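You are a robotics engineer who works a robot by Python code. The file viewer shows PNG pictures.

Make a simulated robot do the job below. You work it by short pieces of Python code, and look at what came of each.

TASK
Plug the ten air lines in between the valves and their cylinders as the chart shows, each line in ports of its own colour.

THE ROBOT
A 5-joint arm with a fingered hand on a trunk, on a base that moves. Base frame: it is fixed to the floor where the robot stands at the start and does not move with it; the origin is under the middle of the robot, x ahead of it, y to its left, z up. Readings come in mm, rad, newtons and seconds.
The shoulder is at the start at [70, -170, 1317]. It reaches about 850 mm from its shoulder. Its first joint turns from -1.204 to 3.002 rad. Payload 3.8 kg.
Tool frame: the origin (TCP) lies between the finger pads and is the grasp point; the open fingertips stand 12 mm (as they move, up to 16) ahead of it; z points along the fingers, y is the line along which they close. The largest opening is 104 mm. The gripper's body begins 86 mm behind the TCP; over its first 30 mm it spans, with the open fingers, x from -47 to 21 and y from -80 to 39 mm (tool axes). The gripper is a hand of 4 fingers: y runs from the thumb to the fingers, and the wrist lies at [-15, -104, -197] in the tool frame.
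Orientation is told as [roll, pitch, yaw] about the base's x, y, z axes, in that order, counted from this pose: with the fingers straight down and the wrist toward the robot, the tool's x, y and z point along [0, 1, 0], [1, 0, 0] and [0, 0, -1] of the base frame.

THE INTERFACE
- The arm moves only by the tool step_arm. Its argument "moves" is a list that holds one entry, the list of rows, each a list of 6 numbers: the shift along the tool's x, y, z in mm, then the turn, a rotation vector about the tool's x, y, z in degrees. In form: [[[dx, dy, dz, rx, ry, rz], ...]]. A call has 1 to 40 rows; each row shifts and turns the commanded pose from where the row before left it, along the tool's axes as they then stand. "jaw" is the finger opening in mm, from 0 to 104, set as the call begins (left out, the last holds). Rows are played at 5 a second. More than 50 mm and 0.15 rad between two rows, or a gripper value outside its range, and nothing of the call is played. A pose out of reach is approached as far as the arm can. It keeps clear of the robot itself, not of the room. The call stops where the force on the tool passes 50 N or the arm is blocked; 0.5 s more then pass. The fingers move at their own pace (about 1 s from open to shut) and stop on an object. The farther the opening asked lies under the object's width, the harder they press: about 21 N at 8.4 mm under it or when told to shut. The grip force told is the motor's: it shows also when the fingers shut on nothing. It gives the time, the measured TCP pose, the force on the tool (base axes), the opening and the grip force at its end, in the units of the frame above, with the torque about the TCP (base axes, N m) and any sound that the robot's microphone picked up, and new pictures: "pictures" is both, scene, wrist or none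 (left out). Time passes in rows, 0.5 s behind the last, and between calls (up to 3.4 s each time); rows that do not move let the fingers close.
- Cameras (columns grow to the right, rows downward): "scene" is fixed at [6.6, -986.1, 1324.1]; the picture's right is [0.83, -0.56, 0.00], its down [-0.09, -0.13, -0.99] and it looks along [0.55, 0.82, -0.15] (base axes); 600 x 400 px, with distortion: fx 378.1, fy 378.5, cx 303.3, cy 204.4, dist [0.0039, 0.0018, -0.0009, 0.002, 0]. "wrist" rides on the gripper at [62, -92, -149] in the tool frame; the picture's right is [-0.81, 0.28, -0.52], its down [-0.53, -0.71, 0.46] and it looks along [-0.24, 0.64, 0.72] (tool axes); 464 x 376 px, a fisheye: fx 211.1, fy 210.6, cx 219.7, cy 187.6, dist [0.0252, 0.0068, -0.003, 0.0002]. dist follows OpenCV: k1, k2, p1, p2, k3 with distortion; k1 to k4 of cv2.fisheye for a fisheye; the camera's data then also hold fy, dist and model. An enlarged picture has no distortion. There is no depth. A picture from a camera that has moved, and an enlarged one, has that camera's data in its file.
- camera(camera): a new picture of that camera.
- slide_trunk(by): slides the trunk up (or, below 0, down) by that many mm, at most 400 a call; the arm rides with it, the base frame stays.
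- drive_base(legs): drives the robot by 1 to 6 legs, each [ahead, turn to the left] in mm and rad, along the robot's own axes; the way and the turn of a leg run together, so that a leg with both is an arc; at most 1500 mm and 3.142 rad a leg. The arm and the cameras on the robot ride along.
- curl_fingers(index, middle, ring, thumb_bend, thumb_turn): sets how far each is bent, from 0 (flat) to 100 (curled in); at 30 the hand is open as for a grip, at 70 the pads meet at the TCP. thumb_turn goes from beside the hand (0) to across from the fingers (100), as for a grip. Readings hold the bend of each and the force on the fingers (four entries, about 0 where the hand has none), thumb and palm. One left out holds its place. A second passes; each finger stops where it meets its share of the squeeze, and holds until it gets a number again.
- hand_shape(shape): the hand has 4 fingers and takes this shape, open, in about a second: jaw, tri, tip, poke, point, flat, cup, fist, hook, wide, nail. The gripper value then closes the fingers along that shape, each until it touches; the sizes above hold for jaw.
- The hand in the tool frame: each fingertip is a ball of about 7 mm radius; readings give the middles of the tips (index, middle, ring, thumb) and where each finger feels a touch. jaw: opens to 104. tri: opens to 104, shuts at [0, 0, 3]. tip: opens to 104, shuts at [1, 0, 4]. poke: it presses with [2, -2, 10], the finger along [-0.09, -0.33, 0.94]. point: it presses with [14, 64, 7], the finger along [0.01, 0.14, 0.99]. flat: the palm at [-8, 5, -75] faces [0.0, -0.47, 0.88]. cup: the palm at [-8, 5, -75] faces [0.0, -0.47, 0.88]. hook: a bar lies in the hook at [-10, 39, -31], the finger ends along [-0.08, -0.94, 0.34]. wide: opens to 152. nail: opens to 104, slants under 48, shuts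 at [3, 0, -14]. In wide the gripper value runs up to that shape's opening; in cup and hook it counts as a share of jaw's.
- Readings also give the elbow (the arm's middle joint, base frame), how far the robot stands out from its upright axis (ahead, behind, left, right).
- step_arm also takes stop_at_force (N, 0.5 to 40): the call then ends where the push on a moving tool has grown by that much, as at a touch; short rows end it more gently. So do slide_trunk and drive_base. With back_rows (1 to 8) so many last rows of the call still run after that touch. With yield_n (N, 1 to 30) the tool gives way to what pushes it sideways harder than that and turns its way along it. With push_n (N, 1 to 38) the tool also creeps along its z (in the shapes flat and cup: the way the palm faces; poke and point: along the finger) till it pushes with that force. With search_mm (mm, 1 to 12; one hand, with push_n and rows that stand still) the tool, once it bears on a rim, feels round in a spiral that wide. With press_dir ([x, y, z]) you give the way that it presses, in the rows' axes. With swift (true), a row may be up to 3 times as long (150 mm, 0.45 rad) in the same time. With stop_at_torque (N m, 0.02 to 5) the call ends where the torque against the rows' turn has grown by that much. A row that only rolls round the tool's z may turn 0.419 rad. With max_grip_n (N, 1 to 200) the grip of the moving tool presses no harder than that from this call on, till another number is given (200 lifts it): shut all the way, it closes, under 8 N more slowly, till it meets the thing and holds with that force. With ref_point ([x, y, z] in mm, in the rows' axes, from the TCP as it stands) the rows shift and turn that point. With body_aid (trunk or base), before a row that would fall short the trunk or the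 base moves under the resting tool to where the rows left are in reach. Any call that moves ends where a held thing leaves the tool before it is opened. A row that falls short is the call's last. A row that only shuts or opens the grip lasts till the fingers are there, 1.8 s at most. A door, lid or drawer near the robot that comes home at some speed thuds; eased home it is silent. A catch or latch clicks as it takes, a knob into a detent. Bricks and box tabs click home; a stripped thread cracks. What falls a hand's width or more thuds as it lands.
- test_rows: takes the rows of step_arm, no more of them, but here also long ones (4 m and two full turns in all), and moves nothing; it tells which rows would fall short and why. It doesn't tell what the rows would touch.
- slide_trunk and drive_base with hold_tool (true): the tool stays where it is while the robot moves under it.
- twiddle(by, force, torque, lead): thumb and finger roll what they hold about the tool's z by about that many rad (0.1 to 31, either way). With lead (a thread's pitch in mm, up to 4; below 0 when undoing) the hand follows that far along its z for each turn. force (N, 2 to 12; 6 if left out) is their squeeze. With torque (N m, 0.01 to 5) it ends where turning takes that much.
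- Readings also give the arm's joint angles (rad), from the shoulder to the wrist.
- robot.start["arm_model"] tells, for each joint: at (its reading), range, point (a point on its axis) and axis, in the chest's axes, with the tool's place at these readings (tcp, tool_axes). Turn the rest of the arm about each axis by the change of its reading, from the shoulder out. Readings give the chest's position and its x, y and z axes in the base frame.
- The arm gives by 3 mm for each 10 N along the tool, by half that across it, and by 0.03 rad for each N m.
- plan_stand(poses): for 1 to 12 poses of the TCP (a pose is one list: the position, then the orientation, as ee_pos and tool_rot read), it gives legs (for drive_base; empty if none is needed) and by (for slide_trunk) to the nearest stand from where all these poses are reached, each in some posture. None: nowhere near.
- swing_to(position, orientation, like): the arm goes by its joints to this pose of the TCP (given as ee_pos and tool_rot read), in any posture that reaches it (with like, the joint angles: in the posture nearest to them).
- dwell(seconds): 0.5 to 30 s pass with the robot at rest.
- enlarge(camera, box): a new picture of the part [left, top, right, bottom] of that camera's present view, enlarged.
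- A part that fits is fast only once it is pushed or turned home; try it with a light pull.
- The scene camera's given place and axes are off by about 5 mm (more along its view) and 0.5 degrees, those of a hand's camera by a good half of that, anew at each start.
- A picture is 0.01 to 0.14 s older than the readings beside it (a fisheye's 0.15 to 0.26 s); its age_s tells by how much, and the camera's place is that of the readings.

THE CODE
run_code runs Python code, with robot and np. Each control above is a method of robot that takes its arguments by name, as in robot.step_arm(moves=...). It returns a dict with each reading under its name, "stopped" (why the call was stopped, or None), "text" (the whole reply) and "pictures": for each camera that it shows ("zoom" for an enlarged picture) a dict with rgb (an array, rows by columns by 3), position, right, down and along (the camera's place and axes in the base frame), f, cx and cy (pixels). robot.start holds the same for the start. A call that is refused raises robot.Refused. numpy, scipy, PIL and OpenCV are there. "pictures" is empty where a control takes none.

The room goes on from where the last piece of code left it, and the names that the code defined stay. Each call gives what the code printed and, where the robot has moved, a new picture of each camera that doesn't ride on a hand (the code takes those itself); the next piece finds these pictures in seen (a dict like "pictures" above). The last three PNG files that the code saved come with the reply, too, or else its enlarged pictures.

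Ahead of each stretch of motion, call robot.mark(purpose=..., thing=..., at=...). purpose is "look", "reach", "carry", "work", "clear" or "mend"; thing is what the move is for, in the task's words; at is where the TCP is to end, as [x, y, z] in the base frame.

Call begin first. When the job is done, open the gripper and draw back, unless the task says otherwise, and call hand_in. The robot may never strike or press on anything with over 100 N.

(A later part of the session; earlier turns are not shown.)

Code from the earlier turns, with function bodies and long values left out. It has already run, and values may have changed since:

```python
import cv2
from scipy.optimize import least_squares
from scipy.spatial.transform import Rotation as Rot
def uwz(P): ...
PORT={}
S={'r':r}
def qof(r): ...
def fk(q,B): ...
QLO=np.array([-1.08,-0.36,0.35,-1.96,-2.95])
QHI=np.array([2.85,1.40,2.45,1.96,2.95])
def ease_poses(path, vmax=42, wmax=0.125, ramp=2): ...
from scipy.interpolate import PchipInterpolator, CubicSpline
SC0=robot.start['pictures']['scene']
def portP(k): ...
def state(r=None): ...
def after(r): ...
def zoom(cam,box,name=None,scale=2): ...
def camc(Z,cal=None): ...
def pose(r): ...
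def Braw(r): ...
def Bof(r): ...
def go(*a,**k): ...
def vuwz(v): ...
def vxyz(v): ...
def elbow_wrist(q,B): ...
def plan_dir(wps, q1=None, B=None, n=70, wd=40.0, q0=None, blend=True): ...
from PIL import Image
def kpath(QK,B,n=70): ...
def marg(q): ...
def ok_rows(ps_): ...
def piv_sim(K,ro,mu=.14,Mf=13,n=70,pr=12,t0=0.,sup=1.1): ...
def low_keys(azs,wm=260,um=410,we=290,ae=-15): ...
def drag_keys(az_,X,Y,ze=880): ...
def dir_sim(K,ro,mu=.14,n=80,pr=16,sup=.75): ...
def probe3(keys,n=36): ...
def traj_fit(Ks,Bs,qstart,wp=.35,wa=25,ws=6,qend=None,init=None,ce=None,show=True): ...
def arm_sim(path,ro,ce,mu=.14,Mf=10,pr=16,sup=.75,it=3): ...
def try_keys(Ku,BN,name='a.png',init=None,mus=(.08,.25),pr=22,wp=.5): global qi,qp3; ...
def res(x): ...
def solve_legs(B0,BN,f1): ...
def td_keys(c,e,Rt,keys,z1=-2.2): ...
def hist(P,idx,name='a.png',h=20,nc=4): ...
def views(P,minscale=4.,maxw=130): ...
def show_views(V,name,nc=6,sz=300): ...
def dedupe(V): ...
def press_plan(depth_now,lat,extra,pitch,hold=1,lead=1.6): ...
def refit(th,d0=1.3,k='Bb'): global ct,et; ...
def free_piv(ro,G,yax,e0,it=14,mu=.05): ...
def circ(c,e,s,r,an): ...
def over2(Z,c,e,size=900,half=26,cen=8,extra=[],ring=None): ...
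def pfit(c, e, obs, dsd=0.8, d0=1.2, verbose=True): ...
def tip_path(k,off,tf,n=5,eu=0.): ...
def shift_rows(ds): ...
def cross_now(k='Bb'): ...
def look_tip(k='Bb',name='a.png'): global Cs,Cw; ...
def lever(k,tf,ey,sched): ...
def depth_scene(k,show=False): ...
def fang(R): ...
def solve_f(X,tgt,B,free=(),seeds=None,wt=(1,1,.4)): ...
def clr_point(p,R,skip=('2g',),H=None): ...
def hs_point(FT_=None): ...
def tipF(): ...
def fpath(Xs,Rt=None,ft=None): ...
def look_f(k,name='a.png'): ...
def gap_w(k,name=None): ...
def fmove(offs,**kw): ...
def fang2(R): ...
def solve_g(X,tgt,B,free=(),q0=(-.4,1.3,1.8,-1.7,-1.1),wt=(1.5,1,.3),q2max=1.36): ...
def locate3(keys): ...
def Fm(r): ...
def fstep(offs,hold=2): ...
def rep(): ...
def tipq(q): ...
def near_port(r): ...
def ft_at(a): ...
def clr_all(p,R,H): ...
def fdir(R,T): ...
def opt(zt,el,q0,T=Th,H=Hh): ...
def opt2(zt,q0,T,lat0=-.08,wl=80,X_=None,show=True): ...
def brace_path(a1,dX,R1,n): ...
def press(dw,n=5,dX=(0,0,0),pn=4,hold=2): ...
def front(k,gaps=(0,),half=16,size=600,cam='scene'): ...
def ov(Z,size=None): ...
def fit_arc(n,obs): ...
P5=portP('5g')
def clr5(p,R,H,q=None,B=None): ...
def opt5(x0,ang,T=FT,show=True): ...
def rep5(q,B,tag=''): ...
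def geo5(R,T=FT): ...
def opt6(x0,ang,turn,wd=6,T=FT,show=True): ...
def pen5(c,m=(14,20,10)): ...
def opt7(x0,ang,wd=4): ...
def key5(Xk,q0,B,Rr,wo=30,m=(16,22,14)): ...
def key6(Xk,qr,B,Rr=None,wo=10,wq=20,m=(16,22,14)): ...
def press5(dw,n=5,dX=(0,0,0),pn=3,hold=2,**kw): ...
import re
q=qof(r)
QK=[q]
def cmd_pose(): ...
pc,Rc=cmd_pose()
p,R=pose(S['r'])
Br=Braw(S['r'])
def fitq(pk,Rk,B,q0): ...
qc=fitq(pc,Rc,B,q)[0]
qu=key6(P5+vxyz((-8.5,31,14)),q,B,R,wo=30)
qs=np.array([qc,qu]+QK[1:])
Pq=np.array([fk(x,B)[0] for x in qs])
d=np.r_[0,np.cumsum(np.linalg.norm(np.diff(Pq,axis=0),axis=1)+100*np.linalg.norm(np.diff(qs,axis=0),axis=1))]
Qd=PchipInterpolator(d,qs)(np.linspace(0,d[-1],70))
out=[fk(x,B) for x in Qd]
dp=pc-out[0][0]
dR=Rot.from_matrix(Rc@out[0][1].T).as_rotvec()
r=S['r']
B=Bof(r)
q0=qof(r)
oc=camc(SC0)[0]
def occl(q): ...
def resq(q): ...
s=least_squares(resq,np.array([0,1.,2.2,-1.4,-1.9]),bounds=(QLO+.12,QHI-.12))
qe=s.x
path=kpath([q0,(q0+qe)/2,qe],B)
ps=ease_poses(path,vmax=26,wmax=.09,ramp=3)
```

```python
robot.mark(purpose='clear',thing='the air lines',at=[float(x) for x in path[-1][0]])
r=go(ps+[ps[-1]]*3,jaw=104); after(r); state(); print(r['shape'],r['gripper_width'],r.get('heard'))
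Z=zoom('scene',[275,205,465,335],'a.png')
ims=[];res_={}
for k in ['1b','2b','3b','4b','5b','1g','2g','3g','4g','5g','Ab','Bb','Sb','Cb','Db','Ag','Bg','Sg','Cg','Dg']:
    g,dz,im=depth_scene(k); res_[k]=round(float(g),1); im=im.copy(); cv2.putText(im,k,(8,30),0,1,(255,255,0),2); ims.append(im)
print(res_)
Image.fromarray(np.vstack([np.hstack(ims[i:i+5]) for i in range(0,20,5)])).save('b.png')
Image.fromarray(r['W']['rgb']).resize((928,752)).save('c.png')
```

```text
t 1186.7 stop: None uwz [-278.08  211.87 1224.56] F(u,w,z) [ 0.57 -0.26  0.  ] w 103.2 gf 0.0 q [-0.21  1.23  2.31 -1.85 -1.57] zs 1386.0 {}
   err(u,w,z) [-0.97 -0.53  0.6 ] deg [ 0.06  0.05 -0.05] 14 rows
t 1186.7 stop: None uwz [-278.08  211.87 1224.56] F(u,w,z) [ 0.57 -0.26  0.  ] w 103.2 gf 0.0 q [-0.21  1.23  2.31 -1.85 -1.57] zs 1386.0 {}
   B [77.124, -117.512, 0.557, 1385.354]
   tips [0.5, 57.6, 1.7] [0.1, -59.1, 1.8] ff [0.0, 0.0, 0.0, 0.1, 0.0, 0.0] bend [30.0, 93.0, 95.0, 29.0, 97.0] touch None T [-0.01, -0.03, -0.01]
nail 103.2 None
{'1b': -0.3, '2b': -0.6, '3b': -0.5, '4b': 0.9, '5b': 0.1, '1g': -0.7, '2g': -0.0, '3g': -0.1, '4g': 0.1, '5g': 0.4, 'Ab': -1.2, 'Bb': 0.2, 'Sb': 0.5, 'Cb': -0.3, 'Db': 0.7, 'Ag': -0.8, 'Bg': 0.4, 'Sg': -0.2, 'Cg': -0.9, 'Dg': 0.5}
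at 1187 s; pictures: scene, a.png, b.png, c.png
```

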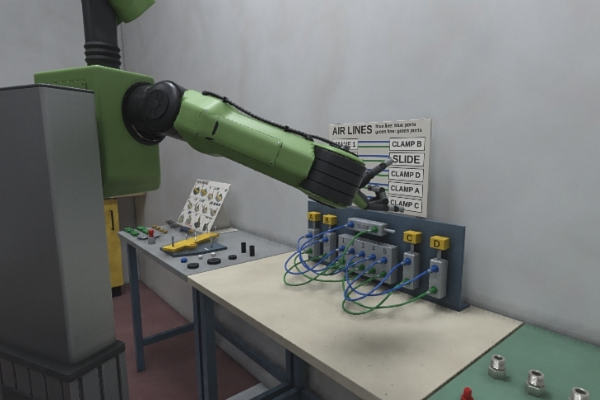

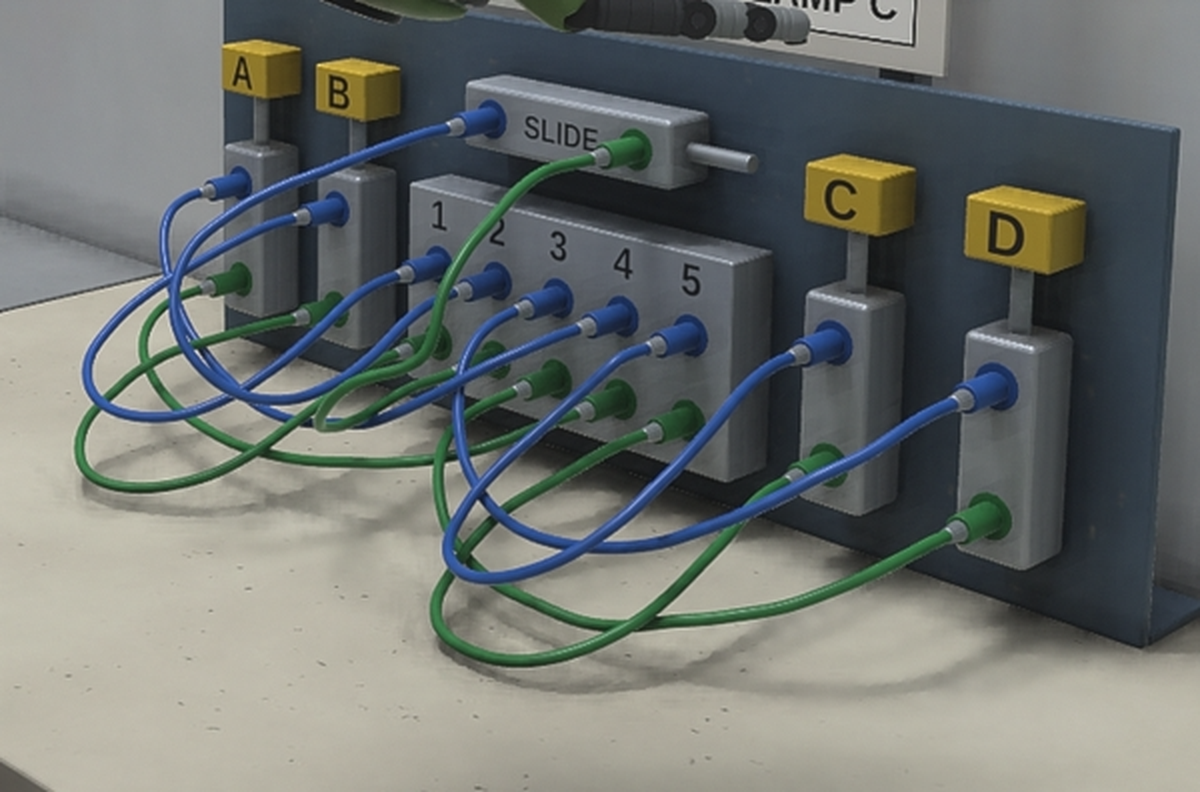

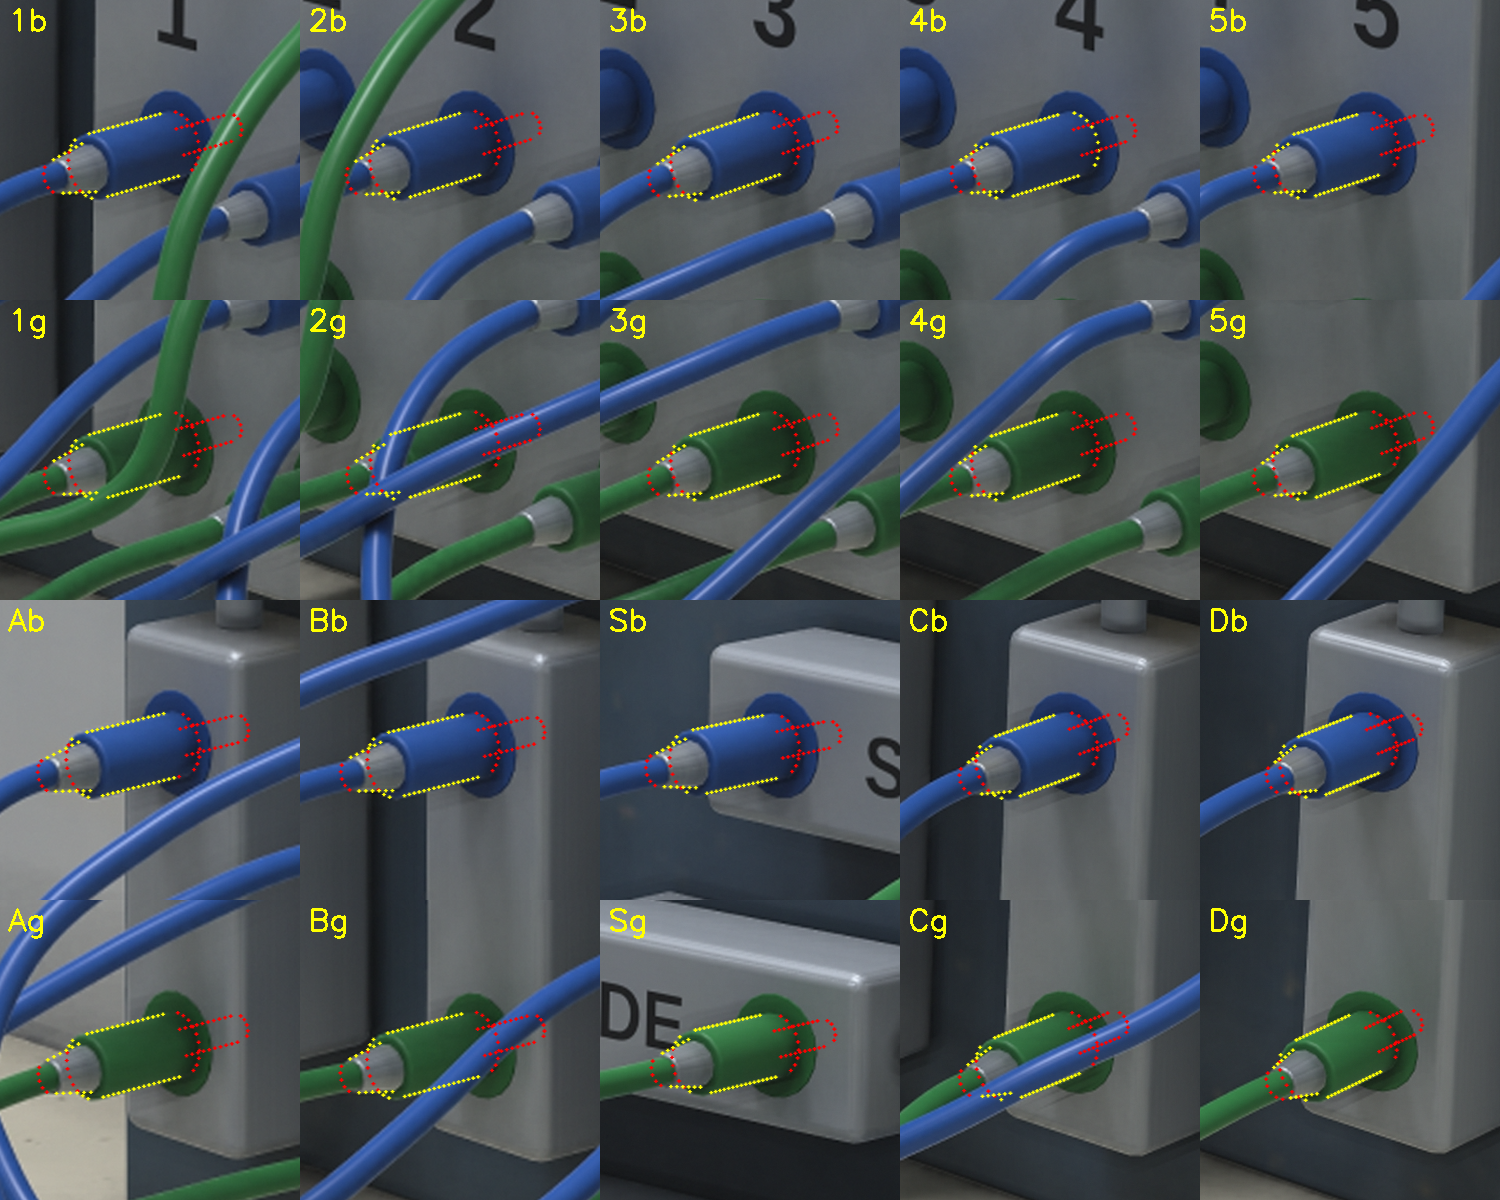

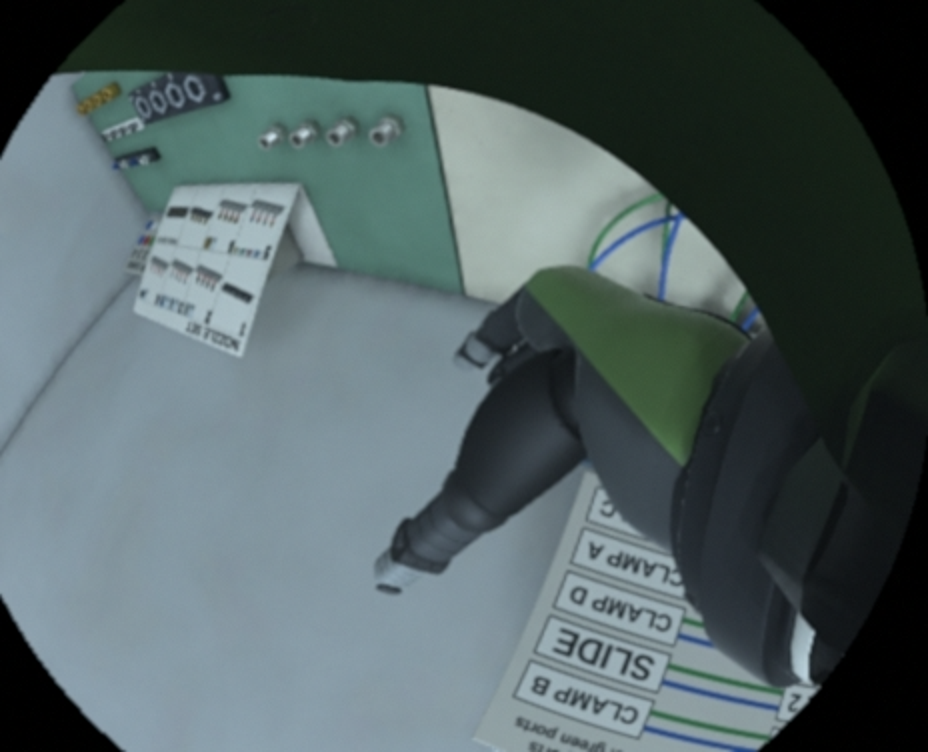

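```python
Image.fromarray(np.hstack([front(k,(0,1.5),size=450) for k in ('4b','3b','5b','Db')])).save('a.png')
Image.fromarray(np.hstack([front(k,(0,1.5),size=450) for k in ('Sb','Dg','2g','5g')])).save('b.png')
```

```text
at 1187 s; pictures: a.png, b.png
```

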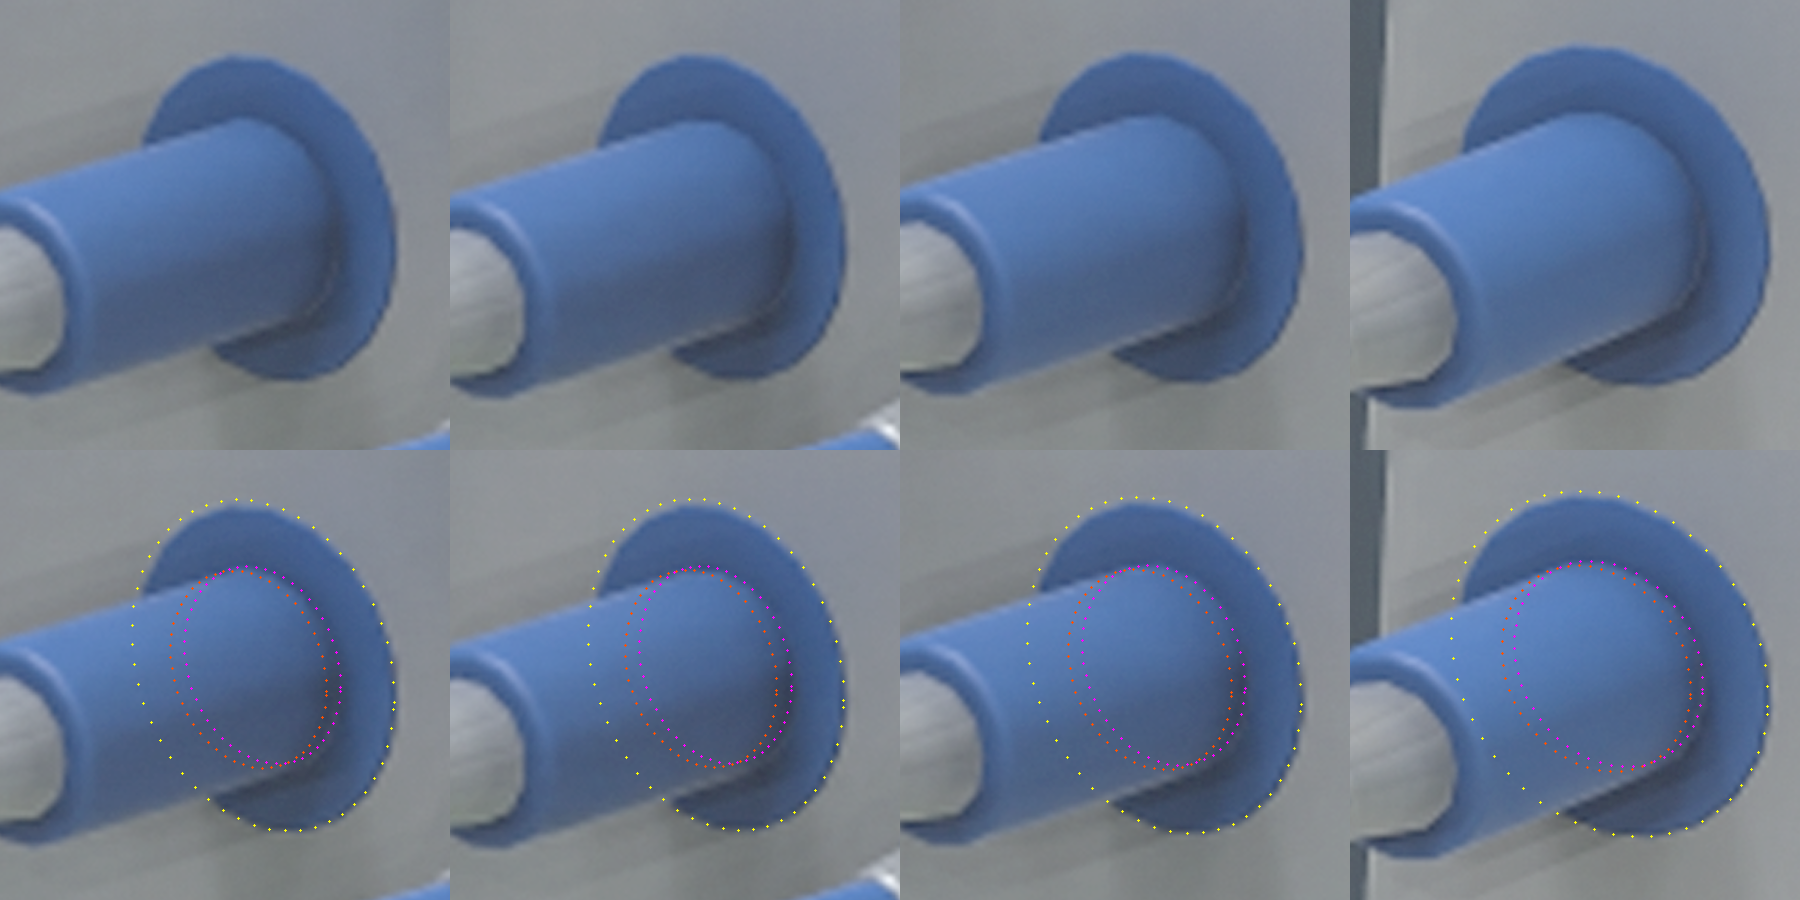

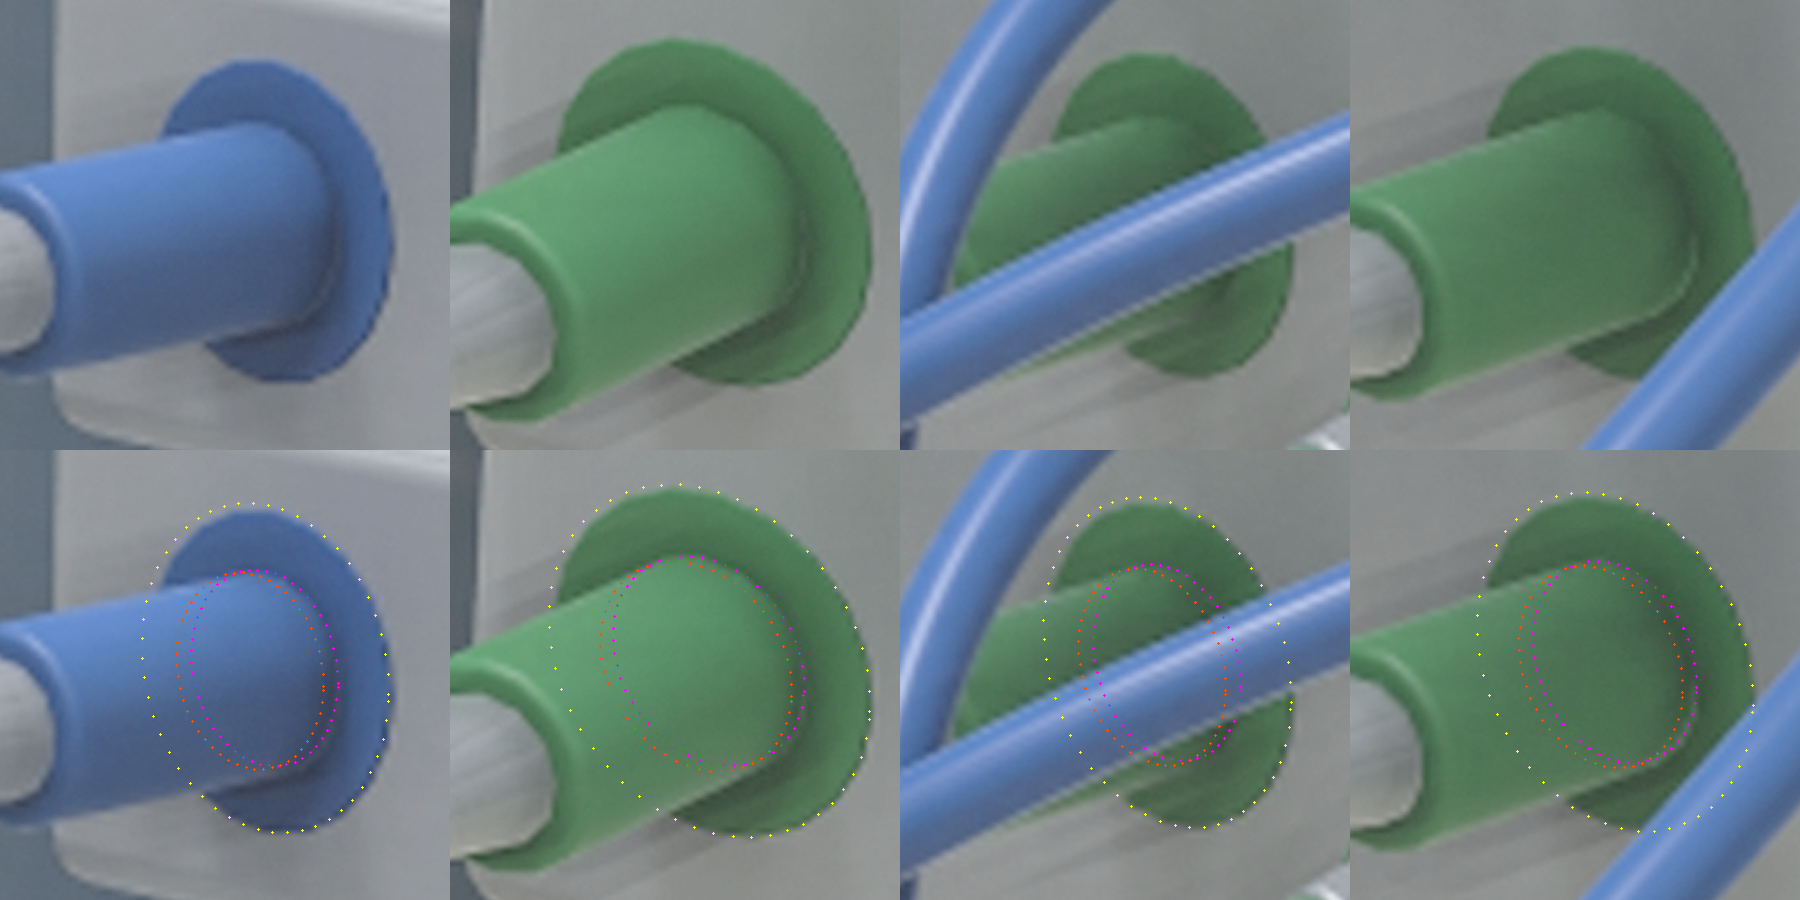

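Request:
hand_in()

```text
Handed in.
```

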